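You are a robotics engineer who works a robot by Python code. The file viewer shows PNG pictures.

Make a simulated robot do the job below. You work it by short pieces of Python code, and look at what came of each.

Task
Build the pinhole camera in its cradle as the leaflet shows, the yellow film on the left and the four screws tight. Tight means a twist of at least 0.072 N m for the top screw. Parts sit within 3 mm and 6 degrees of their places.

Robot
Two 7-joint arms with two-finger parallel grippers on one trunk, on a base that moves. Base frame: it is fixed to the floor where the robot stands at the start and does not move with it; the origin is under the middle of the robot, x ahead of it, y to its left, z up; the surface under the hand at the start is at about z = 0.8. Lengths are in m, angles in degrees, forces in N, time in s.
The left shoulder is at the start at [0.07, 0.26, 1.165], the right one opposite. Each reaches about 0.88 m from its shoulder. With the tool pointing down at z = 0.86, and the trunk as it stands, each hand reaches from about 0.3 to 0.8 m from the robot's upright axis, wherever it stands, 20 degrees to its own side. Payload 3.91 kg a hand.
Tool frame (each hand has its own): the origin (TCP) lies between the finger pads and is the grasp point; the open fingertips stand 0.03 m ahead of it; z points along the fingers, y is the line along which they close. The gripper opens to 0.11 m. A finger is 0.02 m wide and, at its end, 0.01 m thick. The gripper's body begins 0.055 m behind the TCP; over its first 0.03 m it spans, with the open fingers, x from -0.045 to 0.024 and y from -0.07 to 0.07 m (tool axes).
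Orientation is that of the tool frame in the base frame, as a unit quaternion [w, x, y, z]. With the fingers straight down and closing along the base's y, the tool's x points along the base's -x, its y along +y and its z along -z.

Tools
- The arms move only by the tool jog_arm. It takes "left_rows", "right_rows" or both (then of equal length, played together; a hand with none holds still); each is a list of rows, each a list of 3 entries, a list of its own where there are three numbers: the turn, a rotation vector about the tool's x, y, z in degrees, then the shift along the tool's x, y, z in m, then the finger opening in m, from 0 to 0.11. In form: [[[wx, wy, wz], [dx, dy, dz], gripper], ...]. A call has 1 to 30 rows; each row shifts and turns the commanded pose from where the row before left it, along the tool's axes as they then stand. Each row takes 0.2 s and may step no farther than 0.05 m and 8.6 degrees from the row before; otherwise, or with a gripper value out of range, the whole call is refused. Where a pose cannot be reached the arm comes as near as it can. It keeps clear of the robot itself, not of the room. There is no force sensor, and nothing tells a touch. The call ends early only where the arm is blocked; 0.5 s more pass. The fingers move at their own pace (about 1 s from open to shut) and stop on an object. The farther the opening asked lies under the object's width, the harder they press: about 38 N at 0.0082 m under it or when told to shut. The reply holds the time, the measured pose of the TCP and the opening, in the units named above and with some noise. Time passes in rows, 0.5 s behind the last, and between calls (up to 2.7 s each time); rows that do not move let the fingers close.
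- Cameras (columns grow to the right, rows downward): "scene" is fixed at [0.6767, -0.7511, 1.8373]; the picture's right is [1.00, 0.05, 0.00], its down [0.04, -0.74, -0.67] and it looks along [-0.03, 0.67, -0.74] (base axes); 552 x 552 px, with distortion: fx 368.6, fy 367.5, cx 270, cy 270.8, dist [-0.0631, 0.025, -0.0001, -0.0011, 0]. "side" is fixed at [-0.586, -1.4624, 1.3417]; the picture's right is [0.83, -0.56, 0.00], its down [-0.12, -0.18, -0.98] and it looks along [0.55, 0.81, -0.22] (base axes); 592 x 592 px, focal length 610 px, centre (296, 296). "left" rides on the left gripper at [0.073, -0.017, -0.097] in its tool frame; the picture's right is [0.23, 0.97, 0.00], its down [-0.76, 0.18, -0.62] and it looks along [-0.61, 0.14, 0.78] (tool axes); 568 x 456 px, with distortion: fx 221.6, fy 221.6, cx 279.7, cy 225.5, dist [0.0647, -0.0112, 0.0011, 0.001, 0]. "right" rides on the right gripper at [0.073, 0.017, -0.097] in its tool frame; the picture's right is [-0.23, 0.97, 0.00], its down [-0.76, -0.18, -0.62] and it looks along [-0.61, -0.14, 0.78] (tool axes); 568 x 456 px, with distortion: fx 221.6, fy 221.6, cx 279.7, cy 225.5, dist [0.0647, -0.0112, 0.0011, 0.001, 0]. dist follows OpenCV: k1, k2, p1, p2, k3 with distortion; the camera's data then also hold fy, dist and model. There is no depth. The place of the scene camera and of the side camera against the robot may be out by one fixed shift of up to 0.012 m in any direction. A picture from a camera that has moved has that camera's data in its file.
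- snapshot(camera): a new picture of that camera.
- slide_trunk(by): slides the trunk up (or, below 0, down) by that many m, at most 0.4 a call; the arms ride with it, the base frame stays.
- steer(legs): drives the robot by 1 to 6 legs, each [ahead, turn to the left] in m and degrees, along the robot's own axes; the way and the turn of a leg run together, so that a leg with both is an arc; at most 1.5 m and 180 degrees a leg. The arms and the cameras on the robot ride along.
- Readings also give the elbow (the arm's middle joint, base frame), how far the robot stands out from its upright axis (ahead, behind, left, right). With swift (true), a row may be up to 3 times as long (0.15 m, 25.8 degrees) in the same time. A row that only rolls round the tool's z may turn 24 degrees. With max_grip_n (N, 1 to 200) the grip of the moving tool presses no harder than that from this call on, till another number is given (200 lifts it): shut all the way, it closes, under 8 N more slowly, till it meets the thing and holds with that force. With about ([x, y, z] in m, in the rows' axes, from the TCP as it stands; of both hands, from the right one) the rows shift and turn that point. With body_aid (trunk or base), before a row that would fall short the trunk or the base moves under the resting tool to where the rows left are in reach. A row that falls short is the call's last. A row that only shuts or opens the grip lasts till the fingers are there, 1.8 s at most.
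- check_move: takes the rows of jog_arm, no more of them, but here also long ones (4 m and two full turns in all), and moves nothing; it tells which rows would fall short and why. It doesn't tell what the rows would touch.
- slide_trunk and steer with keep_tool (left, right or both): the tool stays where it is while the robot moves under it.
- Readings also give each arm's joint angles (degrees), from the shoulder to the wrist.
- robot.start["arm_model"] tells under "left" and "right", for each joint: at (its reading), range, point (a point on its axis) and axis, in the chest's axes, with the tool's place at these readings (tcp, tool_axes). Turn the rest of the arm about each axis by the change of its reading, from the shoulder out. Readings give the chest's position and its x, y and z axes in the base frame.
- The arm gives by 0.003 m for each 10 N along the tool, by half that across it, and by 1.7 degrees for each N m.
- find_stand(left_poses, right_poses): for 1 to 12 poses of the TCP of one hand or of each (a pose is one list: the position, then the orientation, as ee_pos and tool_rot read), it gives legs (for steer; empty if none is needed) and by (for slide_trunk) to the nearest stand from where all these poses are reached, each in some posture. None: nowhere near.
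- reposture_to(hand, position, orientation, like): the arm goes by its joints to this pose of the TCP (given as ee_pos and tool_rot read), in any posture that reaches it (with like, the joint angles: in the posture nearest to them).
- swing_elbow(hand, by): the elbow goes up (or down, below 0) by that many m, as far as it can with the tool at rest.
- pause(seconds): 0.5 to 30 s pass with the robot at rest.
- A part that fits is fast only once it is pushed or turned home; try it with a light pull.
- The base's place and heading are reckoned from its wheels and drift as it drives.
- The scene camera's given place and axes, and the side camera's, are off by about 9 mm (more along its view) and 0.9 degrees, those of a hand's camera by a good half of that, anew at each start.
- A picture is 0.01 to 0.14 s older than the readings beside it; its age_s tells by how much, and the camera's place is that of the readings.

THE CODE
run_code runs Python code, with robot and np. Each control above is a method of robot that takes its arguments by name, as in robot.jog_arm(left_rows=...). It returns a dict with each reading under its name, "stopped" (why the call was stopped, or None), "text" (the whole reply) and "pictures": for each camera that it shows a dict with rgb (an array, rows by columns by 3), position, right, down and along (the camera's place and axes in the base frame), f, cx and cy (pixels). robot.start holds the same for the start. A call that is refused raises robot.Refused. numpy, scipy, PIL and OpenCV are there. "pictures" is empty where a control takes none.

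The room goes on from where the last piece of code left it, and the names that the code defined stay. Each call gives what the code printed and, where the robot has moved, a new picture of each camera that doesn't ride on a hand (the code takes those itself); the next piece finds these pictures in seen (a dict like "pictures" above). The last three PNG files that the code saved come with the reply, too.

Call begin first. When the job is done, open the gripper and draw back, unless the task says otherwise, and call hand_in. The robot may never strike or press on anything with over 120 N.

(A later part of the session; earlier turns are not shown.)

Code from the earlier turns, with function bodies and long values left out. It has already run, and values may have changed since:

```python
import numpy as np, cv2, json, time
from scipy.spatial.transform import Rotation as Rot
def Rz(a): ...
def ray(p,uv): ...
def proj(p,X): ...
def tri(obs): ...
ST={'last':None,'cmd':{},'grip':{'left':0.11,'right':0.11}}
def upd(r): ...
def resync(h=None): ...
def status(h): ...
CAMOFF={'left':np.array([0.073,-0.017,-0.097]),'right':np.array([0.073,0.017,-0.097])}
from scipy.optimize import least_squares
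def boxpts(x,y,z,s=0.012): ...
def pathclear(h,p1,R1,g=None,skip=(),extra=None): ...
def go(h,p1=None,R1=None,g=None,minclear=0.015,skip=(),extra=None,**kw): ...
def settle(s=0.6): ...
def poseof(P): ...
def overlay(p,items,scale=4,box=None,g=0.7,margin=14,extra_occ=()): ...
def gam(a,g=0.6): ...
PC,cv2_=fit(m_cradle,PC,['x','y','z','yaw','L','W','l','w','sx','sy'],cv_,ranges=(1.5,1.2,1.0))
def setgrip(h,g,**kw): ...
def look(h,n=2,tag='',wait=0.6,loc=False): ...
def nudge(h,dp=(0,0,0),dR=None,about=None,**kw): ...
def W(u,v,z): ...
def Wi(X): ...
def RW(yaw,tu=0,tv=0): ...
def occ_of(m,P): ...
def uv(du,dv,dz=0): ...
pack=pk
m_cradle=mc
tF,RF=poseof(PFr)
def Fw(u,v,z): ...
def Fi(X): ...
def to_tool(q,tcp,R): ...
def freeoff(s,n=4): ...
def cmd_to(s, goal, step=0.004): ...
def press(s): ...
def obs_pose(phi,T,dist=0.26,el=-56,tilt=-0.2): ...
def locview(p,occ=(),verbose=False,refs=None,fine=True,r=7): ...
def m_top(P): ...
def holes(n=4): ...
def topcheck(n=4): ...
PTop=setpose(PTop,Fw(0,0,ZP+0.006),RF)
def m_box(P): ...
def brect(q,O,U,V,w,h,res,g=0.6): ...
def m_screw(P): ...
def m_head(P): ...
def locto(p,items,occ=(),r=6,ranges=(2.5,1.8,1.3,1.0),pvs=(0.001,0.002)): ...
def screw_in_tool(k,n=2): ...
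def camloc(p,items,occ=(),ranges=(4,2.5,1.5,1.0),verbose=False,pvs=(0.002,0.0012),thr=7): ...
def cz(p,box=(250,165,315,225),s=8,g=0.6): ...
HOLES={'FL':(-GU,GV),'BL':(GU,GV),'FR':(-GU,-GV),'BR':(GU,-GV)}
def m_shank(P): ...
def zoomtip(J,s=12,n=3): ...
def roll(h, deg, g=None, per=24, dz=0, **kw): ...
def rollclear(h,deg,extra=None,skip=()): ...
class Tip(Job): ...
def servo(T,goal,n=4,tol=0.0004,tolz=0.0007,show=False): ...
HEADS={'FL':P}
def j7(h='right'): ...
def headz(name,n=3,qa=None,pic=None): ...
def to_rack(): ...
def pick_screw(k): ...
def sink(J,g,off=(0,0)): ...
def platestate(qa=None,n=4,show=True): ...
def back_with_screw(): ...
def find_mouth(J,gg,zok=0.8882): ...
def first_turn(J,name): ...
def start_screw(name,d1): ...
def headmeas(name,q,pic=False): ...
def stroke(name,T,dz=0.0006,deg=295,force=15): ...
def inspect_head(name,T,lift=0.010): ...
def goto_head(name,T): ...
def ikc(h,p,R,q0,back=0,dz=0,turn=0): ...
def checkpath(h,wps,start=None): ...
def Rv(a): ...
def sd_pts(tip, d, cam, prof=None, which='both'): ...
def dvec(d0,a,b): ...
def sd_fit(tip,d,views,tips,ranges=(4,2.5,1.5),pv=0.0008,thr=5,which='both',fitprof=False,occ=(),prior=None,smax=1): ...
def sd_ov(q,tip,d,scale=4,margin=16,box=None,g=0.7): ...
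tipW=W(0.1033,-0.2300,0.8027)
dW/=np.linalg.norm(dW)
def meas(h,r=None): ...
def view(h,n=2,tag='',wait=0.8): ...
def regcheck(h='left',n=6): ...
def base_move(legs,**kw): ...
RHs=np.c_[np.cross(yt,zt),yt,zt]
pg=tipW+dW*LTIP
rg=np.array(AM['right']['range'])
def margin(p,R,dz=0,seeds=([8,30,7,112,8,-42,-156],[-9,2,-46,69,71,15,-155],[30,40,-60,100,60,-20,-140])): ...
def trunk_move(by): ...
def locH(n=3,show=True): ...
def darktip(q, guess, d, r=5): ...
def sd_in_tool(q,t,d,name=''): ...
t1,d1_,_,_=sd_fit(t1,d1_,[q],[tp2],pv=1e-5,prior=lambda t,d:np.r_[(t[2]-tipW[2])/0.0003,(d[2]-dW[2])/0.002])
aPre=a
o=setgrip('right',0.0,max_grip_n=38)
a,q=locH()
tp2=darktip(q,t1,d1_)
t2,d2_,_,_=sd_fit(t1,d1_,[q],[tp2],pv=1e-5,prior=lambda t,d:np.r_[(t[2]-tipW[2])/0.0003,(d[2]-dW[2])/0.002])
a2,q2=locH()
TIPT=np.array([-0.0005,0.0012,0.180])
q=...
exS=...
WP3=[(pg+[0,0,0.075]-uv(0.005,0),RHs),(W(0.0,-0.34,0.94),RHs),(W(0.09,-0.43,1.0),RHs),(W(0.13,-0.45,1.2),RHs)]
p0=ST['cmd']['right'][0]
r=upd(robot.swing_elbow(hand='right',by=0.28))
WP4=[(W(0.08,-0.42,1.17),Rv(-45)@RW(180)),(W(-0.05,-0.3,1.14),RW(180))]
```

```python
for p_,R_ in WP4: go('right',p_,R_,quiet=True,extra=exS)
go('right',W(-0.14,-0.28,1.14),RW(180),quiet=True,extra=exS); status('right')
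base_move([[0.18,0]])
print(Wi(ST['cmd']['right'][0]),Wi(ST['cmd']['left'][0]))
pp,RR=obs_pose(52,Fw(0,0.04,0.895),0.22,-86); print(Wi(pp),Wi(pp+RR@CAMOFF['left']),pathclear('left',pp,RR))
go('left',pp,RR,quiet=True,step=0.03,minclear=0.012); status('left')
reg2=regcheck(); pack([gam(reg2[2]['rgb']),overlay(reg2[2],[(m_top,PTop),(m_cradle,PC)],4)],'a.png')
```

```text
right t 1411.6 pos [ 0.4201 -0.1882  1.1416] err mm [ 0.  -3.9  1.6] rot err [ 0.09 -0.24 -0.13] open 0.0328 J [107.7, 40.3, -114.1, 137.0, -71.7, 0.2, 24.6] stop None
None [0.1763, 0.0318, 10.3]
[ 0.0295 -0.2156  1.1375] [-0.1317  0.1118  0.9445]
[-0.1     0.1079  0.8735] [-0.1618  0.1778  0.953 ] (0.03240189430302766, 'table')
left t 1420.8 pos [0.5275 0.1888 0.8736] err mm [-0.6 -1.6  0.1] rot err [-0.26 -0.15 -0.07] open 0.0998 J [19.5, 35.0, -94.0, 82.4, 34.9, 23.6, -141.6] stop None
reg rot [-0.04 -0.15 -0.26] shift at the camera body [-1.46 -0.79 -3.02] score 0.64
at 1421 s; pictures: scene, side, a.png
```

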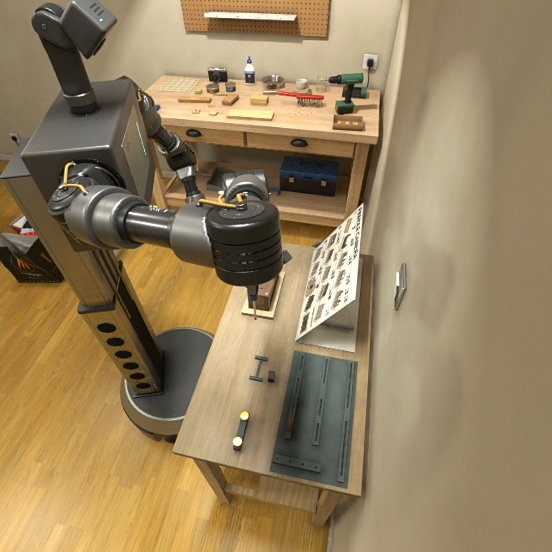

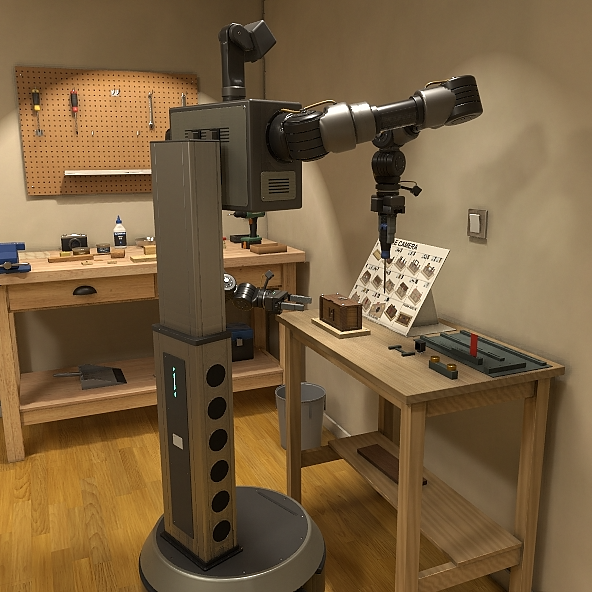

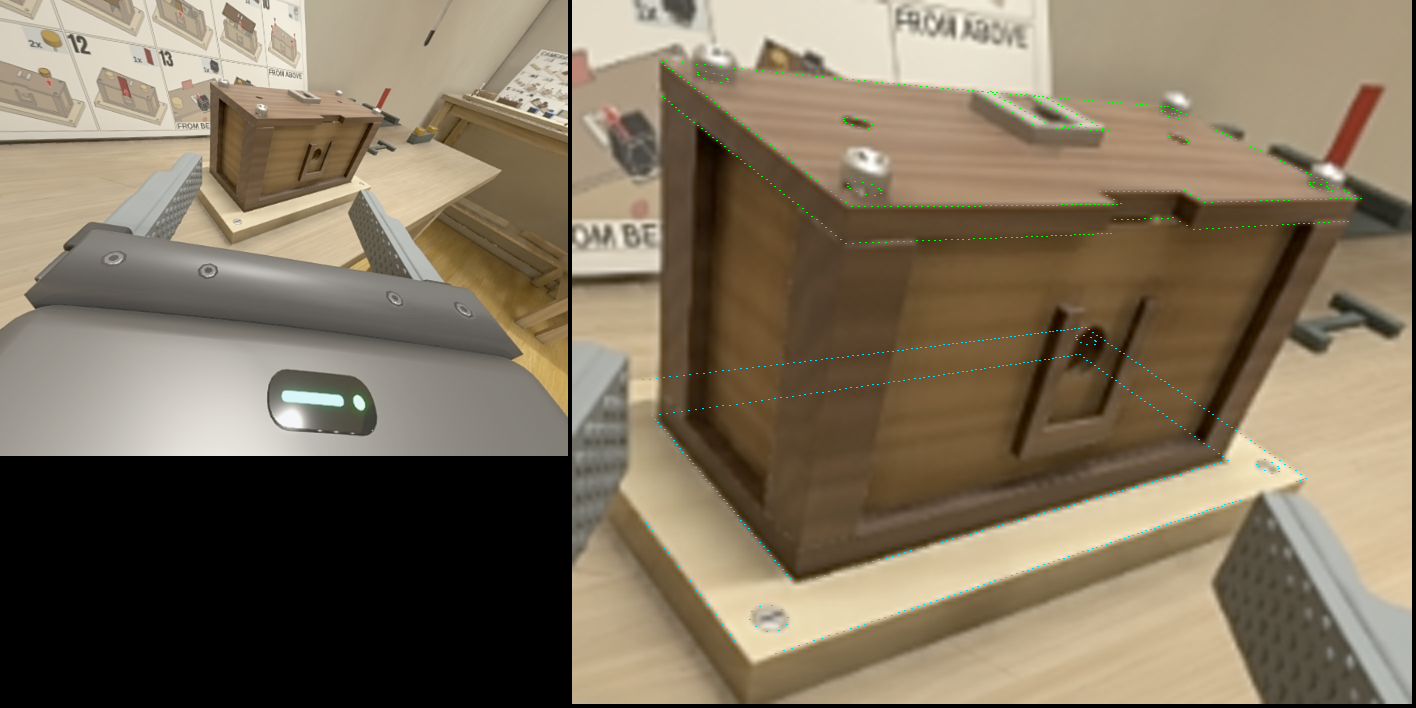

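```python
def sdocc(a): return (a['tcp'],a['R'],[(TIPT[0],TIPT[1],0.004,0.07,0.181),(0,0,0.0185,-0.03,0.079)])
class SDT(Tip):
    def occ(s,a): return [sdocc(a)]
S=SDT(pt=TIPT)
eFL=Fi(poseof(HEADS['FL'])[0])
go('right',Fw(0,-0.05,1.13),RW(180),quiet=True,extra=exS)
go('right',Fw(eFL[0],eFL[1],1.13),RW(180),quiet=True,extra=exS)
go('right',Fw(eFL[0],eFL[1],0.899+0.18+0.018),RW(180),quiet=True,extra=exS,minclear=0.008,step=0.015)
print(rollclear('right',-150-j7(),skip=('frame',)),rollclear('right',140-j7(),skip=('frame',)))
CALV=[]
for tgt in(-150,-60,30,120):
    roll('right',tgt-j7()); S.meas(n=4); b=look('left',n=4,wait=0); qb=locview(b,[sdocc(S.q)]); CALV.append((S.q,qb))
def tipcrop(q,X,s=10,r=(14,22,14,18),g=0.7,marks=()):
    c=proj(q,X).round().astype(int); box=(c[0]-r[0],max(0,c[1]-r[1]),c[0]+r[2],c[1]+r[3]); im=cz(q,box,s,g).copy()
    for Y,col in [(X,(255,0,0))]+list(marks):
        u=((proj(q,Y)-box[:2]+0.5)*s-0.5).round().astype(int)
        if 2<u[0]<im.shape[1]-2 and 2<u[1]<im.shape[0]-2: im[u[1]-1:u[1]+2,u[0]-1:u[0]+2]=col
    return im
pack([tipcrop(qb,qa['tcp']+qa['R']@TIPT,12) for qa,qb in CALV]+[tipcrop(qa,qa['tcp']+qa['R']@TIPT,12,r=(14,18,14,18)) for qa,qb in CALV],'a.png',W=1400)
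pack([gam(CALV[0][0]['rgb']),gam(CALV[0][1]['rgb'])],'b.png')
```

```text
(0.1474524503321282, 'other') (0.14746383977321478, 'other')
 pt [-27.59  74.29 919.6 ] tilt [ 0.04 -0.92] vis-cmd [-2.38 -3.29  2.57] sc 0.69 J7 -144.4
 pt [-25.95  71.38 918.71] tilt [-0.34 -0.48] vis-cmd [-0.26 -3.54  1.69] sc 0.66 J7 -65.3
 pt [-28.68  69.92 919.67] tilt [-0.22 -0.92] vis-cmd [-2.72 -4.37  2.64] sc 0.73 J7 28.6
 pt [-26.78  71.19 913.93] tilt [ 0.09 -0.07] vis-cmd [ 2.73 -5.7  -3.07] sc 0.56 J7 119.9
at 1434 s; pictures: scene, side, a.png, b.png
```

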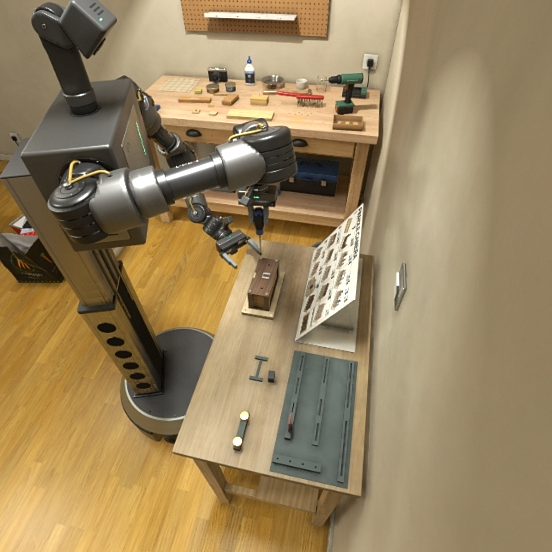

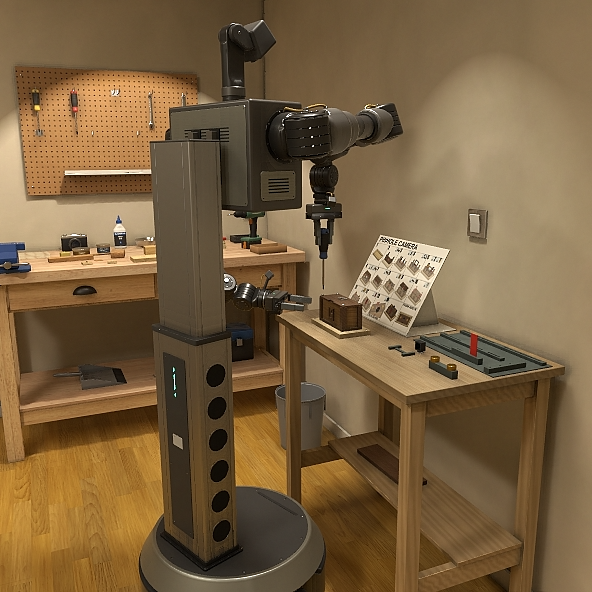

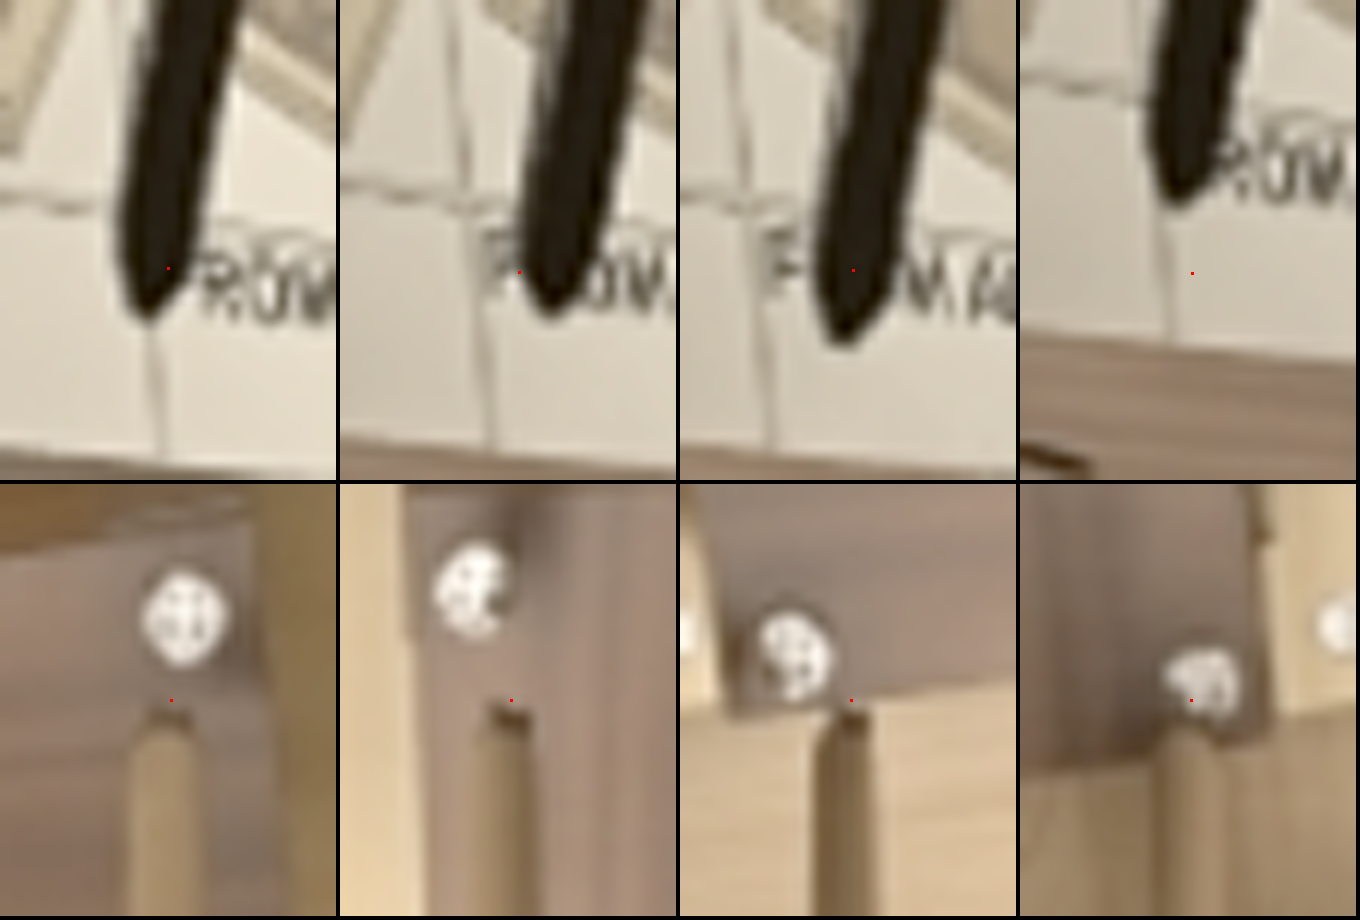

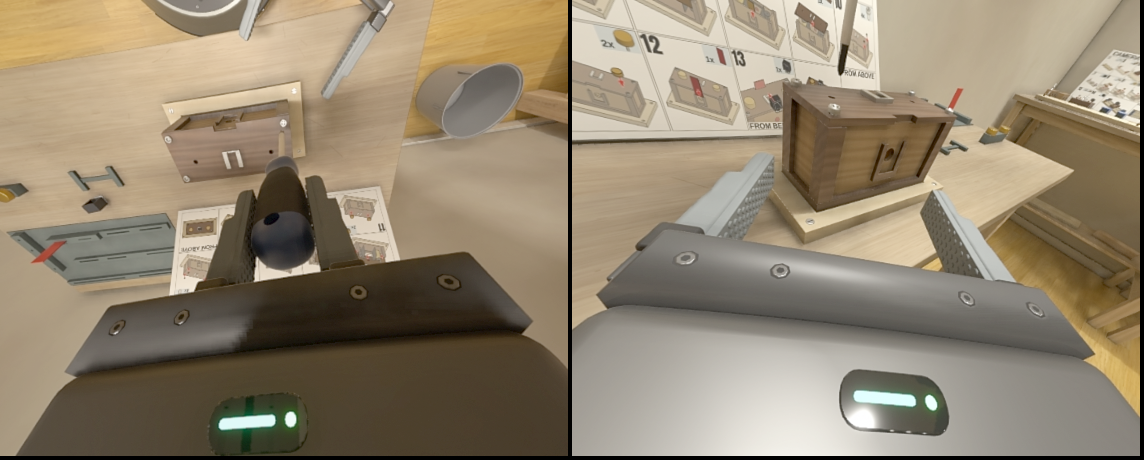

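```python
PTop0=dict(PTop); PTop0['bot']=0; PTop0['holes']=0
def locR(a):
    items=[(m_top,PTop0)]; oc=[sdocc(a)]+[occ_of(m_head,P) for P in HEADS.values()]
    return locto(a,items,oc,r=7,ranges=(3,2,1.5,1.2,1.0),pvs=(0.002,0.005))
def bit_left(qb,guess,r=9,show=False):
    # axis of the dark bit and its pointed end in the left picture
    u0=proj(qb,guess); t=u0-proj(qb,guess+[0,0,0.01]); sc=np.linalg.norm(t)/10; t/=np.linalg.norm(t); n=np.array([-t[1],t[0]])
    I=qb['rgb'].astype(np.float32).mean(2); s=np.arange(-18*sc-r,r+.01,0.25); w=np.arange(-r,r+.01,0.25)
    Pp=u0+s[:,None,None]*t+w[None,:,None]*n; Vv=cv2.remap(I,Pp[...,0].astype(np.float32),Pp[...,1].astype(np.float32),cv2.INTER_CUBIC)
    lo=np.percentile(Vv,4); M=(Vv<lo+22).astype(np.uint8); k,lab,st,ce=cv2.connectedComponentsWithStats(M); i=1+np.argmax(st[1:,4]); M=lab==i
    rows=np.where(M.any(1))[0]; wid=M.sum(1)*0.25; good=rows[wid[rows]>0.75*np.percentile(wid[rows],70)]
    wc=np.median([w[M[j]].mean() for j in good]); top=good.min()
    return u0+t*s[rows.max()]+n*wc, u0+t*s[top]+n*wc, np.percentile(wid[rows],70)/sc
LP=[]
for qa,qb in CALV:
    e,tp_,wd=bit_left(qb,qa['tcp']+qa['R']@TIPT); LP.append(e); print(e,tp_,wd)
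QR=[locR(qa) for qa,qb in CALV]
print([Fi(q['tcp']).round(4) for q in QR],[round(q['score'],2) for q in QR])
def res(x): return np.concatenate([proj(qb,q['tcp']+q['R']@x)-e for q,(qa,qb),e in zip(QR,CALV,LP)])
o=least_squares(res,TIPT,x_scale=0.001); print(o.x*1000,o.fun.round(2))
# right-pixel version
px0=proj(QR[0],QR[0]['tcp']+QR[0]['R']@TIPT)
def res2(px):
    out=[]
    for q,(qa,qb),e in zip(QR,CALV,LP):
        X,_=tri([(q,px),(qb,e)]); out+=list(proj(qb,X)-e)+list(proj(q,X)-px)
    return np.array(out)
o2=least_squares(res2,px0); print(px0,o2.x,o2.fun.round(2))
for q,(qa,qb),e in zip(QR,CALV,LP):
    X,_=tri([(q,o2.x),(qb,e)]); print((Fi(X)*1000).round(2),(q['R'].T@(X-q['tcp'])*1000).round(2))
pack([overlay(q,[(m_top,PTop0)],5) for q in QR],'a.png')
```

```text
[267.774   74.5882] [272.544   44.7167] 2.974240612143658
[274.3176  75.2171] [279.1669  45.865 ] 2.9180065182360932
[275.235  77.653] [280.5074  47.8661] 3.0140674625355253
[269.6096  74.9659] [274.6541  44.886 ] 3.1987172143557787
[array([-0.0309,  0.0731,  1.0997]), array([-0.029 ,  0.0721,  1.097 ]), array([-0.0312,  0.0716,  1.0996]), array([-0.0271,  0.0702,  1.0985])] [0.77, 0.67, 0.81, 0.52]
[ -2.2998   0.3144 181.5011] [ 0.7  -1.93 -0.06  3.48  1.34 -1.81  0.6   0.86]
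[281.7655 129.5007] [280.9902 130.9473] [ 0.29  0.15  0.15  0.1   0.19 -0.    0.06 -0.1   0.35  0.04 -0.16 -0.11  0.15  0.1  -0.05  0.09]
[-25.34  73.25 917.01] [ -2.81  -0.1  182.76]
[-27.18  69.42 917.56] [ -1.63   0.05 179.49]
[-30.89  71.18 917.08] [ -2.42  -0.39 182.51]
[-26.85  72.96 917.27] [ -2.3   -0.23 181.24]
at 1434 s; pictures: a.png
```

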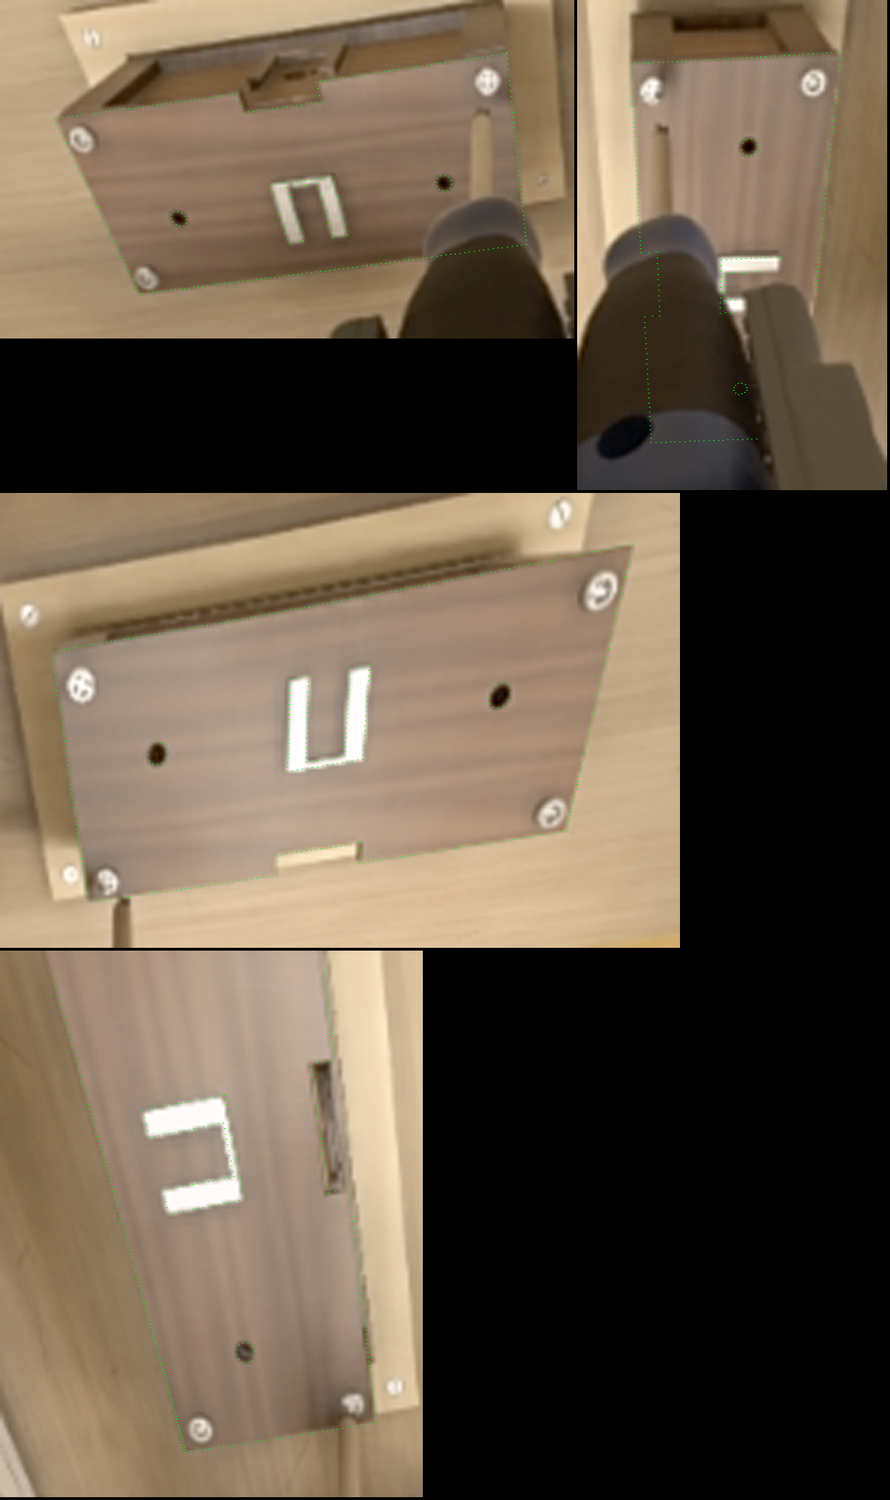

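```python
TIPT=np.array([-0.0023,-0.0002,0.1815]); PXR=o2.x.copy()
Ls_=[]
for q,(qa,qb),e in zip(QR,CALV,LP):
    X,_=tri([(q,PXR),(qb,e)]); e_,tp_,wd=bit_left(qb,X); d=ray(qb,tp_); hd_=np.linalg.norm((X-qb['position'])[:2]); Ls_.append(qb['position'][2]+d[2]/np.linalg.norm(d[:2])*hd_-X[2])
print(np.array(Ls_)*1000); LD=float(np.mean(Ls_))
class Bit:
    def __init__(s): s.h='right'; s.hist=[]; s.off=None
    def tipcmd(s): pc,Rc=ST['cmd']['right']; return pc+Rc@TIPT
    def meas(s,show=True,n=2,name=''):
        a=look('right',n=n,wait=0.5); b=look('left',n=n,wait=0); s.a=a
        q=locR(a); s.q=q; qb=locview(b,[sdocc(q)]+[occ_of(m_head,P) for P in HEADS.values()]); s.qb=qb
        X0=q['tcp']+q['R']@TIPT; e,tp_,wd=bit_left(qb,X0); s.px=(e,tp_)
        zt=q['R'][:,2]; s.pr=PXR+getattr(s,'dpx',0)
        o=least_squares(lambda X:np.r_[proj(q,X)-s.pr,proj(qb,X-zt*LD)-tp_],X0,x_scale=0.001); X=o.x
        s.X=X; s.e=Fi(X); s.off=(X-s.tipcmd(),); s.hist.append(s.off[0]@RF); s.res=np.abs(o.fun).max()
        z=zt@RF
        if show: print(name,'tip',(s.e*1000).round(2),'res %.2f'%s.res,'vis-cmd',(s.off[0]@RF*1000).round(2),'tilt',np.degrees([z[1],-z[0]]).round(2),'w %.1f'%wd,'J7',j7(),'open',ST['last']['right_opening'])
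        return s.e
    def pics(s,name=None):
        mk=[(poseof(HEADS[name])[0],(0,255,0))] if name else []
        return [tipcrop(s.qb,s.X,9,r=(16,36,16,16),marks=mk+[(s.X-s.q['R'][:,2]*LD,(0,255,255))]),tipcrop(s.q,s.X,12,r=(12,14,12,14),marks=mk)]
def rolltip(deg,per=8,dz=0,**kw):
    n=int(np.ceil(abs(deg)/per)); g=ST['grip']['right']
    rows=[[[0,0,float(deg/n)],[0,0,float(dz/n)],float(g)]]*n
    for i in range(0,n,30):
        r=upd(robot.jog_arm(right_rows=rows[i:i+30],about=[float(x) for x in TIPT],**kw))
        if r['stopped']: print('STOPPED',r['text']); resync('right'); raise RuntimeError('stopped')
    p0,R0=ST['cmd']['right']; tp=p0+R0@TIPT+R0[:,2]*dz; R1=R0@Rz(deg); ST['cmd']['right']=(tp-R1@TIPT,R1)
B=Bit()
roll('right',-150-j7())
# take out the lean of about 0.6 degrees about v, turning about the tip
nudge('right',(0,0,0),Rot.from_rotvec(RF@np.array([0.1,0.5,0]),degrees=True).as_matrix(),about=B.tipcmd())
B.meas(); eFL=Fi(poseof(HEADS['FL'])[0])
servo(B,eFL+[0,0,0.002],5,show=True)
pack(B.pics('FL'),'a.png')
```

```text
[15.223  14.9884 15.0067 15.1342]
 tip [-25.77  71.7  917.67] res 0.04 vis-cmd [ 0.4  -4.5   2.17] tilt [-0.01  0.46] w 2.9 J7 -142.8 open 0.0328
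 tip [-27.45  76.24 900.58] res 0.06 vis-cmd [ 1.43 -4.49  1.67] tilt [-0.02  0.5 ] w 3.5 J7 -143.2 open 0.0328
 tip [-28.33  76.21 901.32] res 0.09 vis-cmd [ 1.06 -4.51  2.17] tilt [-0.08  0.42] w 3.3 J7 -143.1 open 0.0328
at 1440 s; pictures: scene, side, a.png
```

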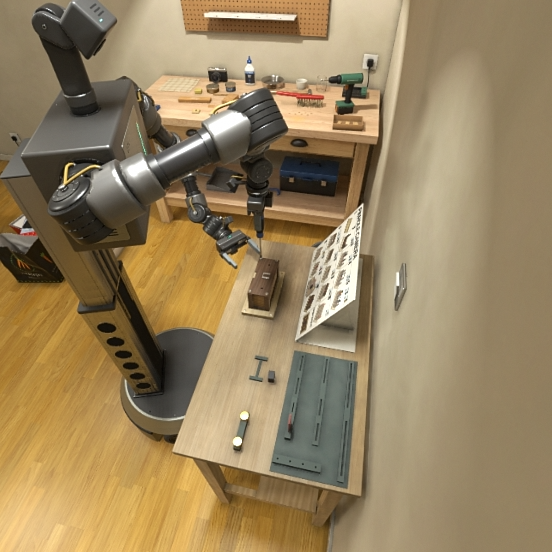

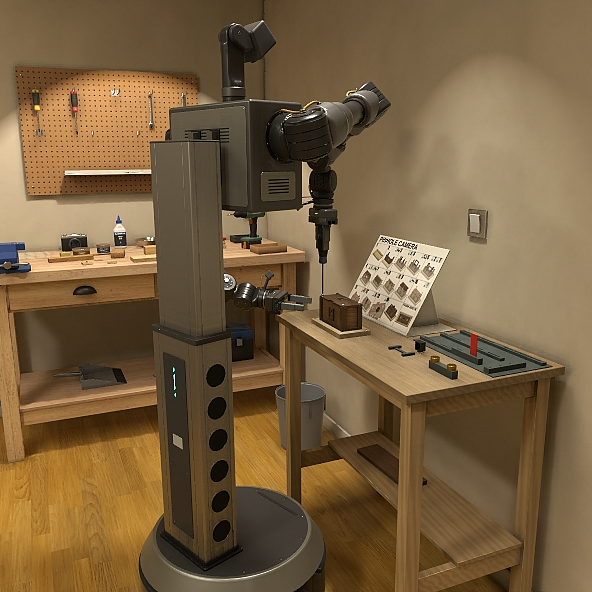

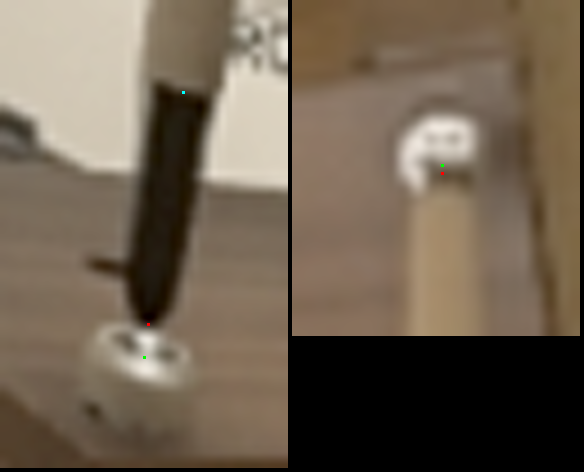

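```python
freeoff(B,3); h0=look('right',n=4,wait=0)
for z in(0.8985,0.897,0.8955,0.894):
    cmd_to(B,np.r_[eFL[:2],z]); B.meas(); print('   press %.2f'%(press(B)*1000))
    if press(B)>0.0016: break
pack(B.pics('FL')+[cz(h0,(235,160,335,280),5,0.4),cz(B.a,(235,160,335,280),5,0.4)],'a.png',W=1700)
```

```text
tip [-28.3   76.46 898.65] res 0.09 vis-cmd [ 1.14 -4.26  2.15] tilt [0.05 0.5 ] w 3.5 J7 -143.2 open 0.0328
   press 0.15
 tip [-28.93  76.29 898.13] res 0.05 vis-cmd [ 0.51 -4.43  3.13] tilt [0.   0.58] w 3.4 J7 -143.3 open 0.0328
   press 1.13
 tip [-28.92  76.23 898.06] res 0.02 vis-cmd [ 0.52 -4.49  4.56] tilt [-0.12  0.49] w 3.4 J7 -143.9 open 0.0328
   press 2.56
at 1444 s; pictures: scene, side, a.png
```

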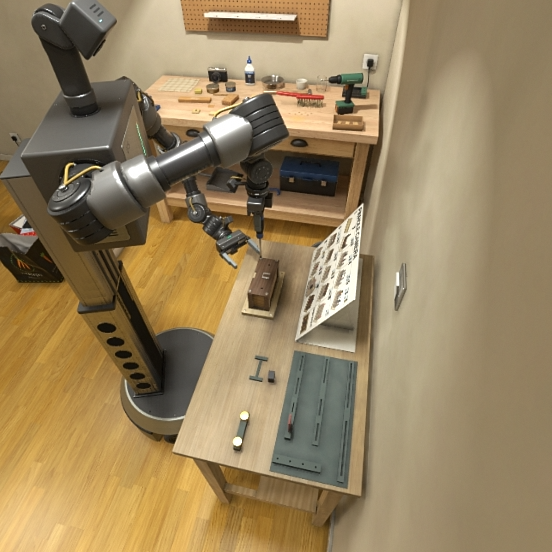

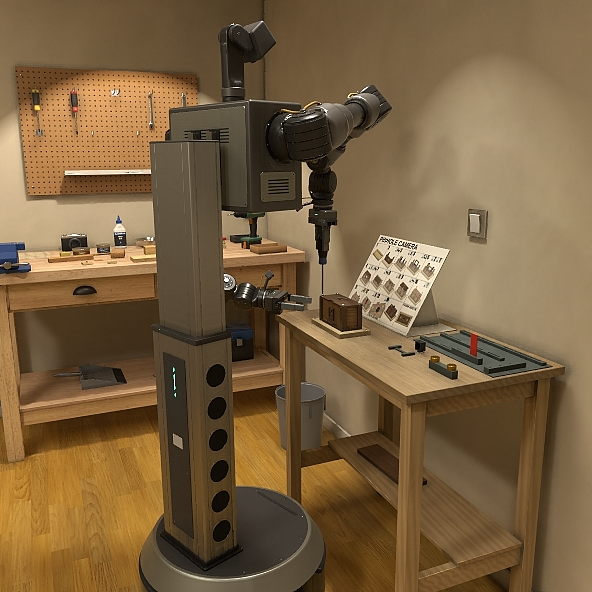

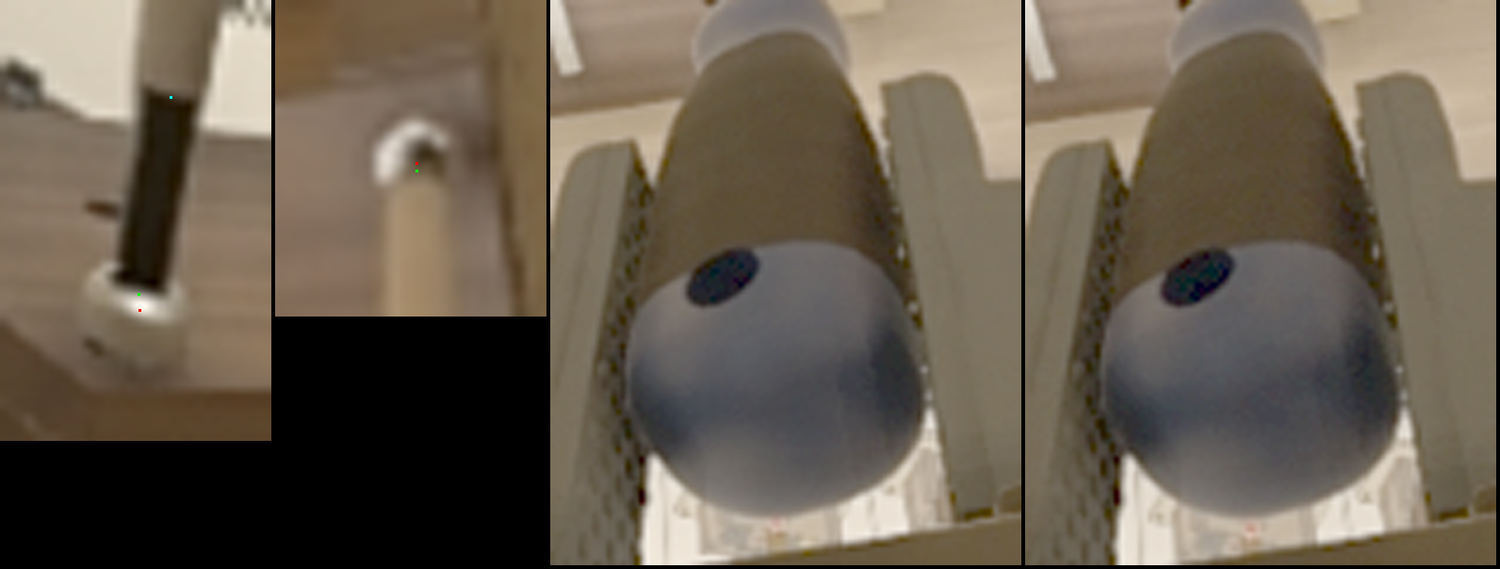

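```python
HOLEPX=[np.array([269.6,215.4])]
def holepos(a,r=13):
    I=cv2.GaussianBlur(np.log(a['rgb'].astype(np.float32).mean(2)+6),(0,0),0.7); c=HOLEPX[0]; x0,y0=int(c[0])-r,int(c[1])-r
    Wn=I[y0:y0+2*r+1,x0:x0+2*r+1]; sm=cv2.GaussianBlur(Wn,(0,0),2.0); j,i=np.unravel_index(sm.argmin(),sm.shape); lo=sm.min(); hi=np.median(Wn)
    M=(Wn<lo+0.45*(hi-lo)).astype(np.uint8); k,lab=cv2.connectedComponents(M); M=cv2.dilate((lab==lab[j,i]).astype(np.uint8),np.ones((3,3),np.uint8))>0
    w=np.clip((hi-0.25*(hi-lo)-Wn)/(0.5*(hi-lo)),0,1)*M; yy,xx=np.mgrid[:2*r+1,:2*r+1]; px=np.array([(w*xx).sum()/w.sum()+x0,(w*yy).sum()/w.sum()+y0]); HOLEPX[0]=px
    at=to_tool(a,a['tcp'],a['R'])
    o=least_squares(lambda x:proj(at,np.array([0.0145*np.cos(x[0])-0.0005,0.0145*np.sin(x[0]),x[1]]))-px,[-0.3,-0.012],x_scale=[0.1,0.001])
    return np.degrees(o.x[0]),o.x[1]*1000,px,int(M.sum())
def hs(a,name=''):
    ph,z,px,n=holepos(a); print('   %s handle roll %.1f  axial %.2f  px %s area %d'%(name,ph,z,px.round(1),n)); return ph,z
hs(h0); ph0,z0=hs(B.a)
o=setgrip('right',0.0,max_grip_n=6); settle(1.0); B.meas(); hs(B.a); print('   press %.2f'%(press(B)*1000))
for k in range(5):
    nudge('right',(0,0,-0.0008),step=0.001); B.meas(); ph,z=hs(B.a); print('   press %.2f'%(press(B)*1000))
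    if abs(z-z0)>0.9: break
```

```text
handle roll -10.1  axial -11.55  px [271.  218.2] area 170
    handle roll -10.0  axial -11.56  px [271.1 218.2] area 171
 tip [-29.01  76.36 898.08] res 0.04 vis-cmd [ 0.43 -4.36  4.58] tilt [0.22 0.46] w 3.4 J7 -143.8 open 0.0333
    handle roll -10.0  axial -11.54  px [271.  218.2] area 169
   press 2.58
 tip [-29.    76.39 898.07] res 0.01 vis-cmd [ 0.44 -4.33  5.38] tilt [0.22 0.59] w 3.4 J7 -144.0 open 0.0333
    handle roll -10.0  axial -11.58  px [271.  218.3] area 172
   press 3.37
 tip [-29.1   76.55 898.  ] res 0.20 vis-cmd [ 0.34 -4.17  6.1 ] tilt [0.29 0.5 ] w 3.4 J7 -143.9 open 0.0333
    handle roll -9.8  axial -11.62  px [271.2 218.3] area 173
   press 4.10
 tip [-29.27  76.78 898.03] res 0.31 vis-cmd [ 0.17 -3.94  6.93] tilt [0.33 0.41] w 3.6 J7 -143.8 open 0.0333
    handle roll -9.5  axial -11.69  px [271.3 218.3] area 174
   press 4.93
 tip [-28.65  76.54 897.96] res 0.51 vis-cmd [ 0.79 -4.18  7.67] tilt [0.41 0.42] w 3.4 J7 -144.0 open 0.0333
    handle roll -9.2  axial -12.11  px [271.4 218.8] area 171
   press 5.66
 tip [-28.86  76.71 897.92] res 0.54 vis-cmd [ 0.58 -4.01  8.42] tilt [0.39 0.34] w 3.6 J7 -143.9 open 0.0333
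    handle roll -9.4  axial -12.29  px [271.3 219. ] area 169
   press 6.42
at 1450 s; pictures: scene, side
```

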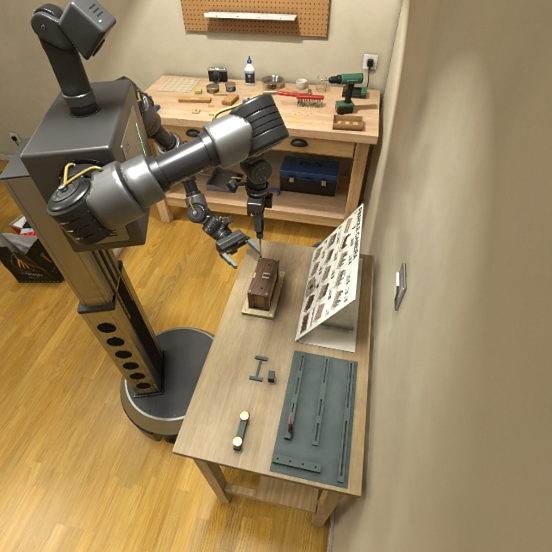

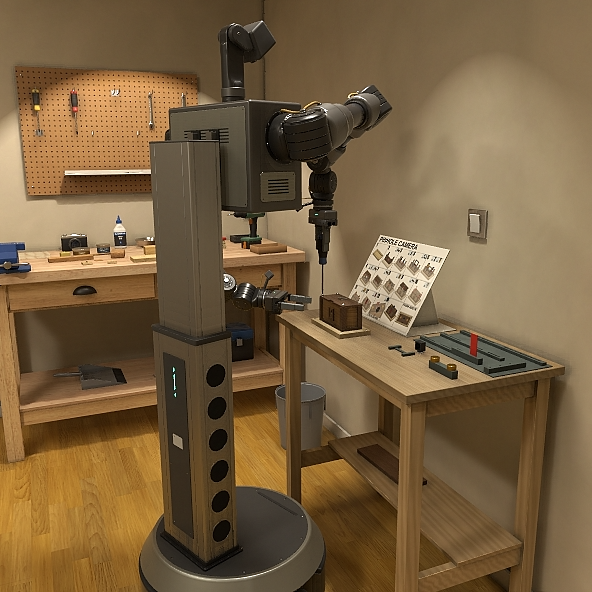

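```python
zs=z; TIPT[2]+=(zs-z0)/1000; print(TIPT)
nudge('right',(0,0,0.0033),step=0.001); setgrip('right',0.0,max_grip_n=4.5); B.meas(); ph0,z0=hs(B.a); print('   press %.2f'%(press(B)*1000))
def drive(total,stepdeg=48,lim=4):
    global ph0,z0
    done=0; ph0,z0=hs(B.a,'start')
    while done<total-1 and j7()<165-stepdeg:
        rolltip(stepdeg,dz=0.0008*stepdeg/360); done+=stepdeg; B.meas(); ph,z=hs(B.a); print('   turned',done,'press %.2f'%(press(B)*1000))
        if abs(ph-ph0)>lim: print('HANDLE SLIPPED',round(ph-ph0,1)); return done,True
    return done,False
print(drive(288))
pack(B.pics('FL')+[cz(B.a,(235,160,335,280),4,0.4)],'a.png')
```

```text
[-0.0023 -0.0002  0.1808]
 tip [-27.97  75.95 897.66] res 0.46 vis-cmd [ 1.47 -4.77  4.13] tilt [0.05 0.21] w 3.5 J7 -143.8 open 0.0335
    handle roll -9.4  axial -12.76  px [271.3 219.6] area 173
   press 2.13
   start handle roll -9.4  axial -12.76  px [271.3 219.6] area 173
 tip [-28.17  75.7  896.83] res 0.39 vis-cmd [ 1.26 -5.02  3.4 ] tilt [0.19 0.44] w 4.9 J7 -99.5 open 0.0335
    handle roll -8.6  axial -12.85  px [271.6 219.6] area 171
   turned 48 press 1.40
 tip [-28.42  75.94 896.85] res 0.32 vis-cmd [ 1.01 -4.78  3.54] tilt [0.08 0.67] w 3.5 J7 -54.8 open 0.0336
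    handle roll -8.5  axial -12.70  px [271.7 219.4] area 169
   turned 96 press 1.54
 tip [-28.68  76.18 896.81] res 0.36 vis-cmd [ 0.76 -4.54  3.6 ] tilt [0.04 0.33] w 4.9 J7 -7.6 open 0.0336
    handle roll -7.9  axial -13.15  px [272.  219.9] area 167
   turned 144 press 1.60
 tip [-27.73  75.67 896.44] res 0.26 vis-cmd [ 1.71 -5.06  3.34] tilt [-0.08  0.29] w 3.7 J7 40.2 open 0.0336
    handle roll -8.0  axial -13.47  px [271.9 220.3] area 172
   turned 192 press 1.34
 tip [-28.72  75.83 896.37] res 0.99 vis-cmd [ 0.72 -4.89  3.37] tilt [0.2 0.4] w 4.9 J7 88.6 open 0.0329
    handle roll -7.7  axial -16.41  px [271.9 224. ] area 123
   turned 240 press 1.37
 tip [-28.54  76.18 897.37] res 1.11 vis-cmd [ 0.9  -4.54  4.49] tilt [0.06 0.41] w 4.0 J7 136.5 open 0.033
    handle roll -7.4  axial -17.65  px [272.  225.5] area 112
   turned 288 press 2.48
(288, False)
at 1465 s; pictures: scene, side, a.png
```

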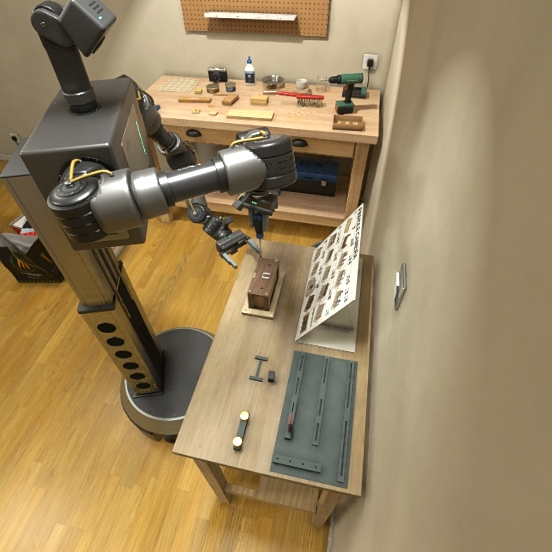

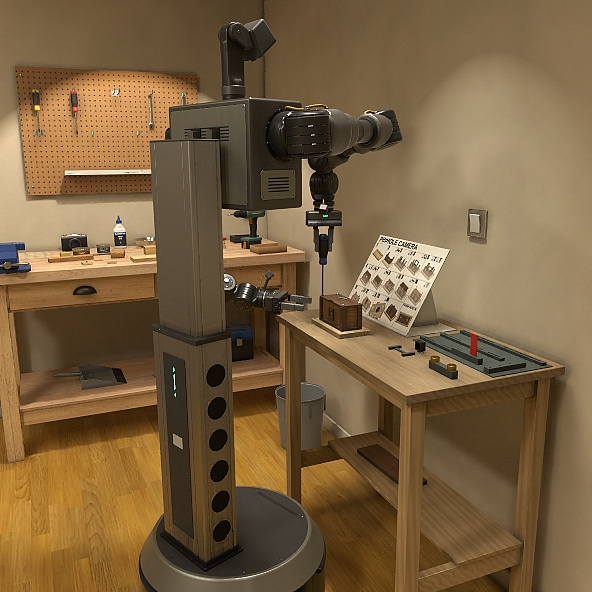

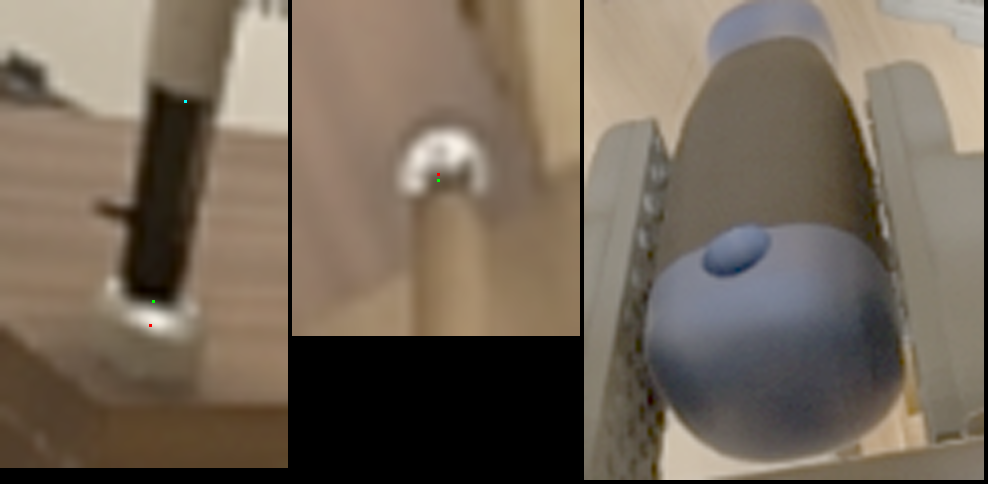

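```python
a=look('right',n=4,wait=0)
def edges_ov(a,ref,box=(235,120,335,290),s=5):
    im=cz(a,box,s,0.5).copy(); r=cv2.cvtColor(cz(ref,box,s,0.4),cv2.COLOR_RGB2GRAY); e=cv2.Canny(cv2.GaussianBlur(r,(0,0),2),10,25)>0; im[e]=(0,255,0); return im
pack([cz(h0,(235,120,335,290),5,0.4),cz(a,(235,120,335,290),5,0.5),edges_ov(a,h0)],'a.png',W=1600)
status('right'); print(np.degrees(a['R'][:,2]@RF),np.degrees(ST['cmd']['right'][1][:,2]@RF), Fi(a['tcp']),Fi(ST['cmd']['right'][0]))
b=look('left',n=4,wait=0); pack([cv2.resize(gam(b['rgb'])[0:140,200:340],None,fx=7,fy=7,interpolation=cv2.INTER_CUBIC)],'b.png')
```

```text
right t 1465.4 pos [0.5926 0.1432 1.0774] err mm [-0.6 -5.8  3.7] rot err [ 0.04 -0.19  0.07] open 0.033 J [94.6, -6.4, -108.9, 96.3, -69.8, 2.7, 136.5] stop None
[ -0.4419   0.1615 -57.2938] [ -0.5      0.1    -57.2935] [-0.0285  0.0732  1.0752] [-0.0286  0.0782  1.0737]
at 1465 s; pictures: a.png, b.png
```

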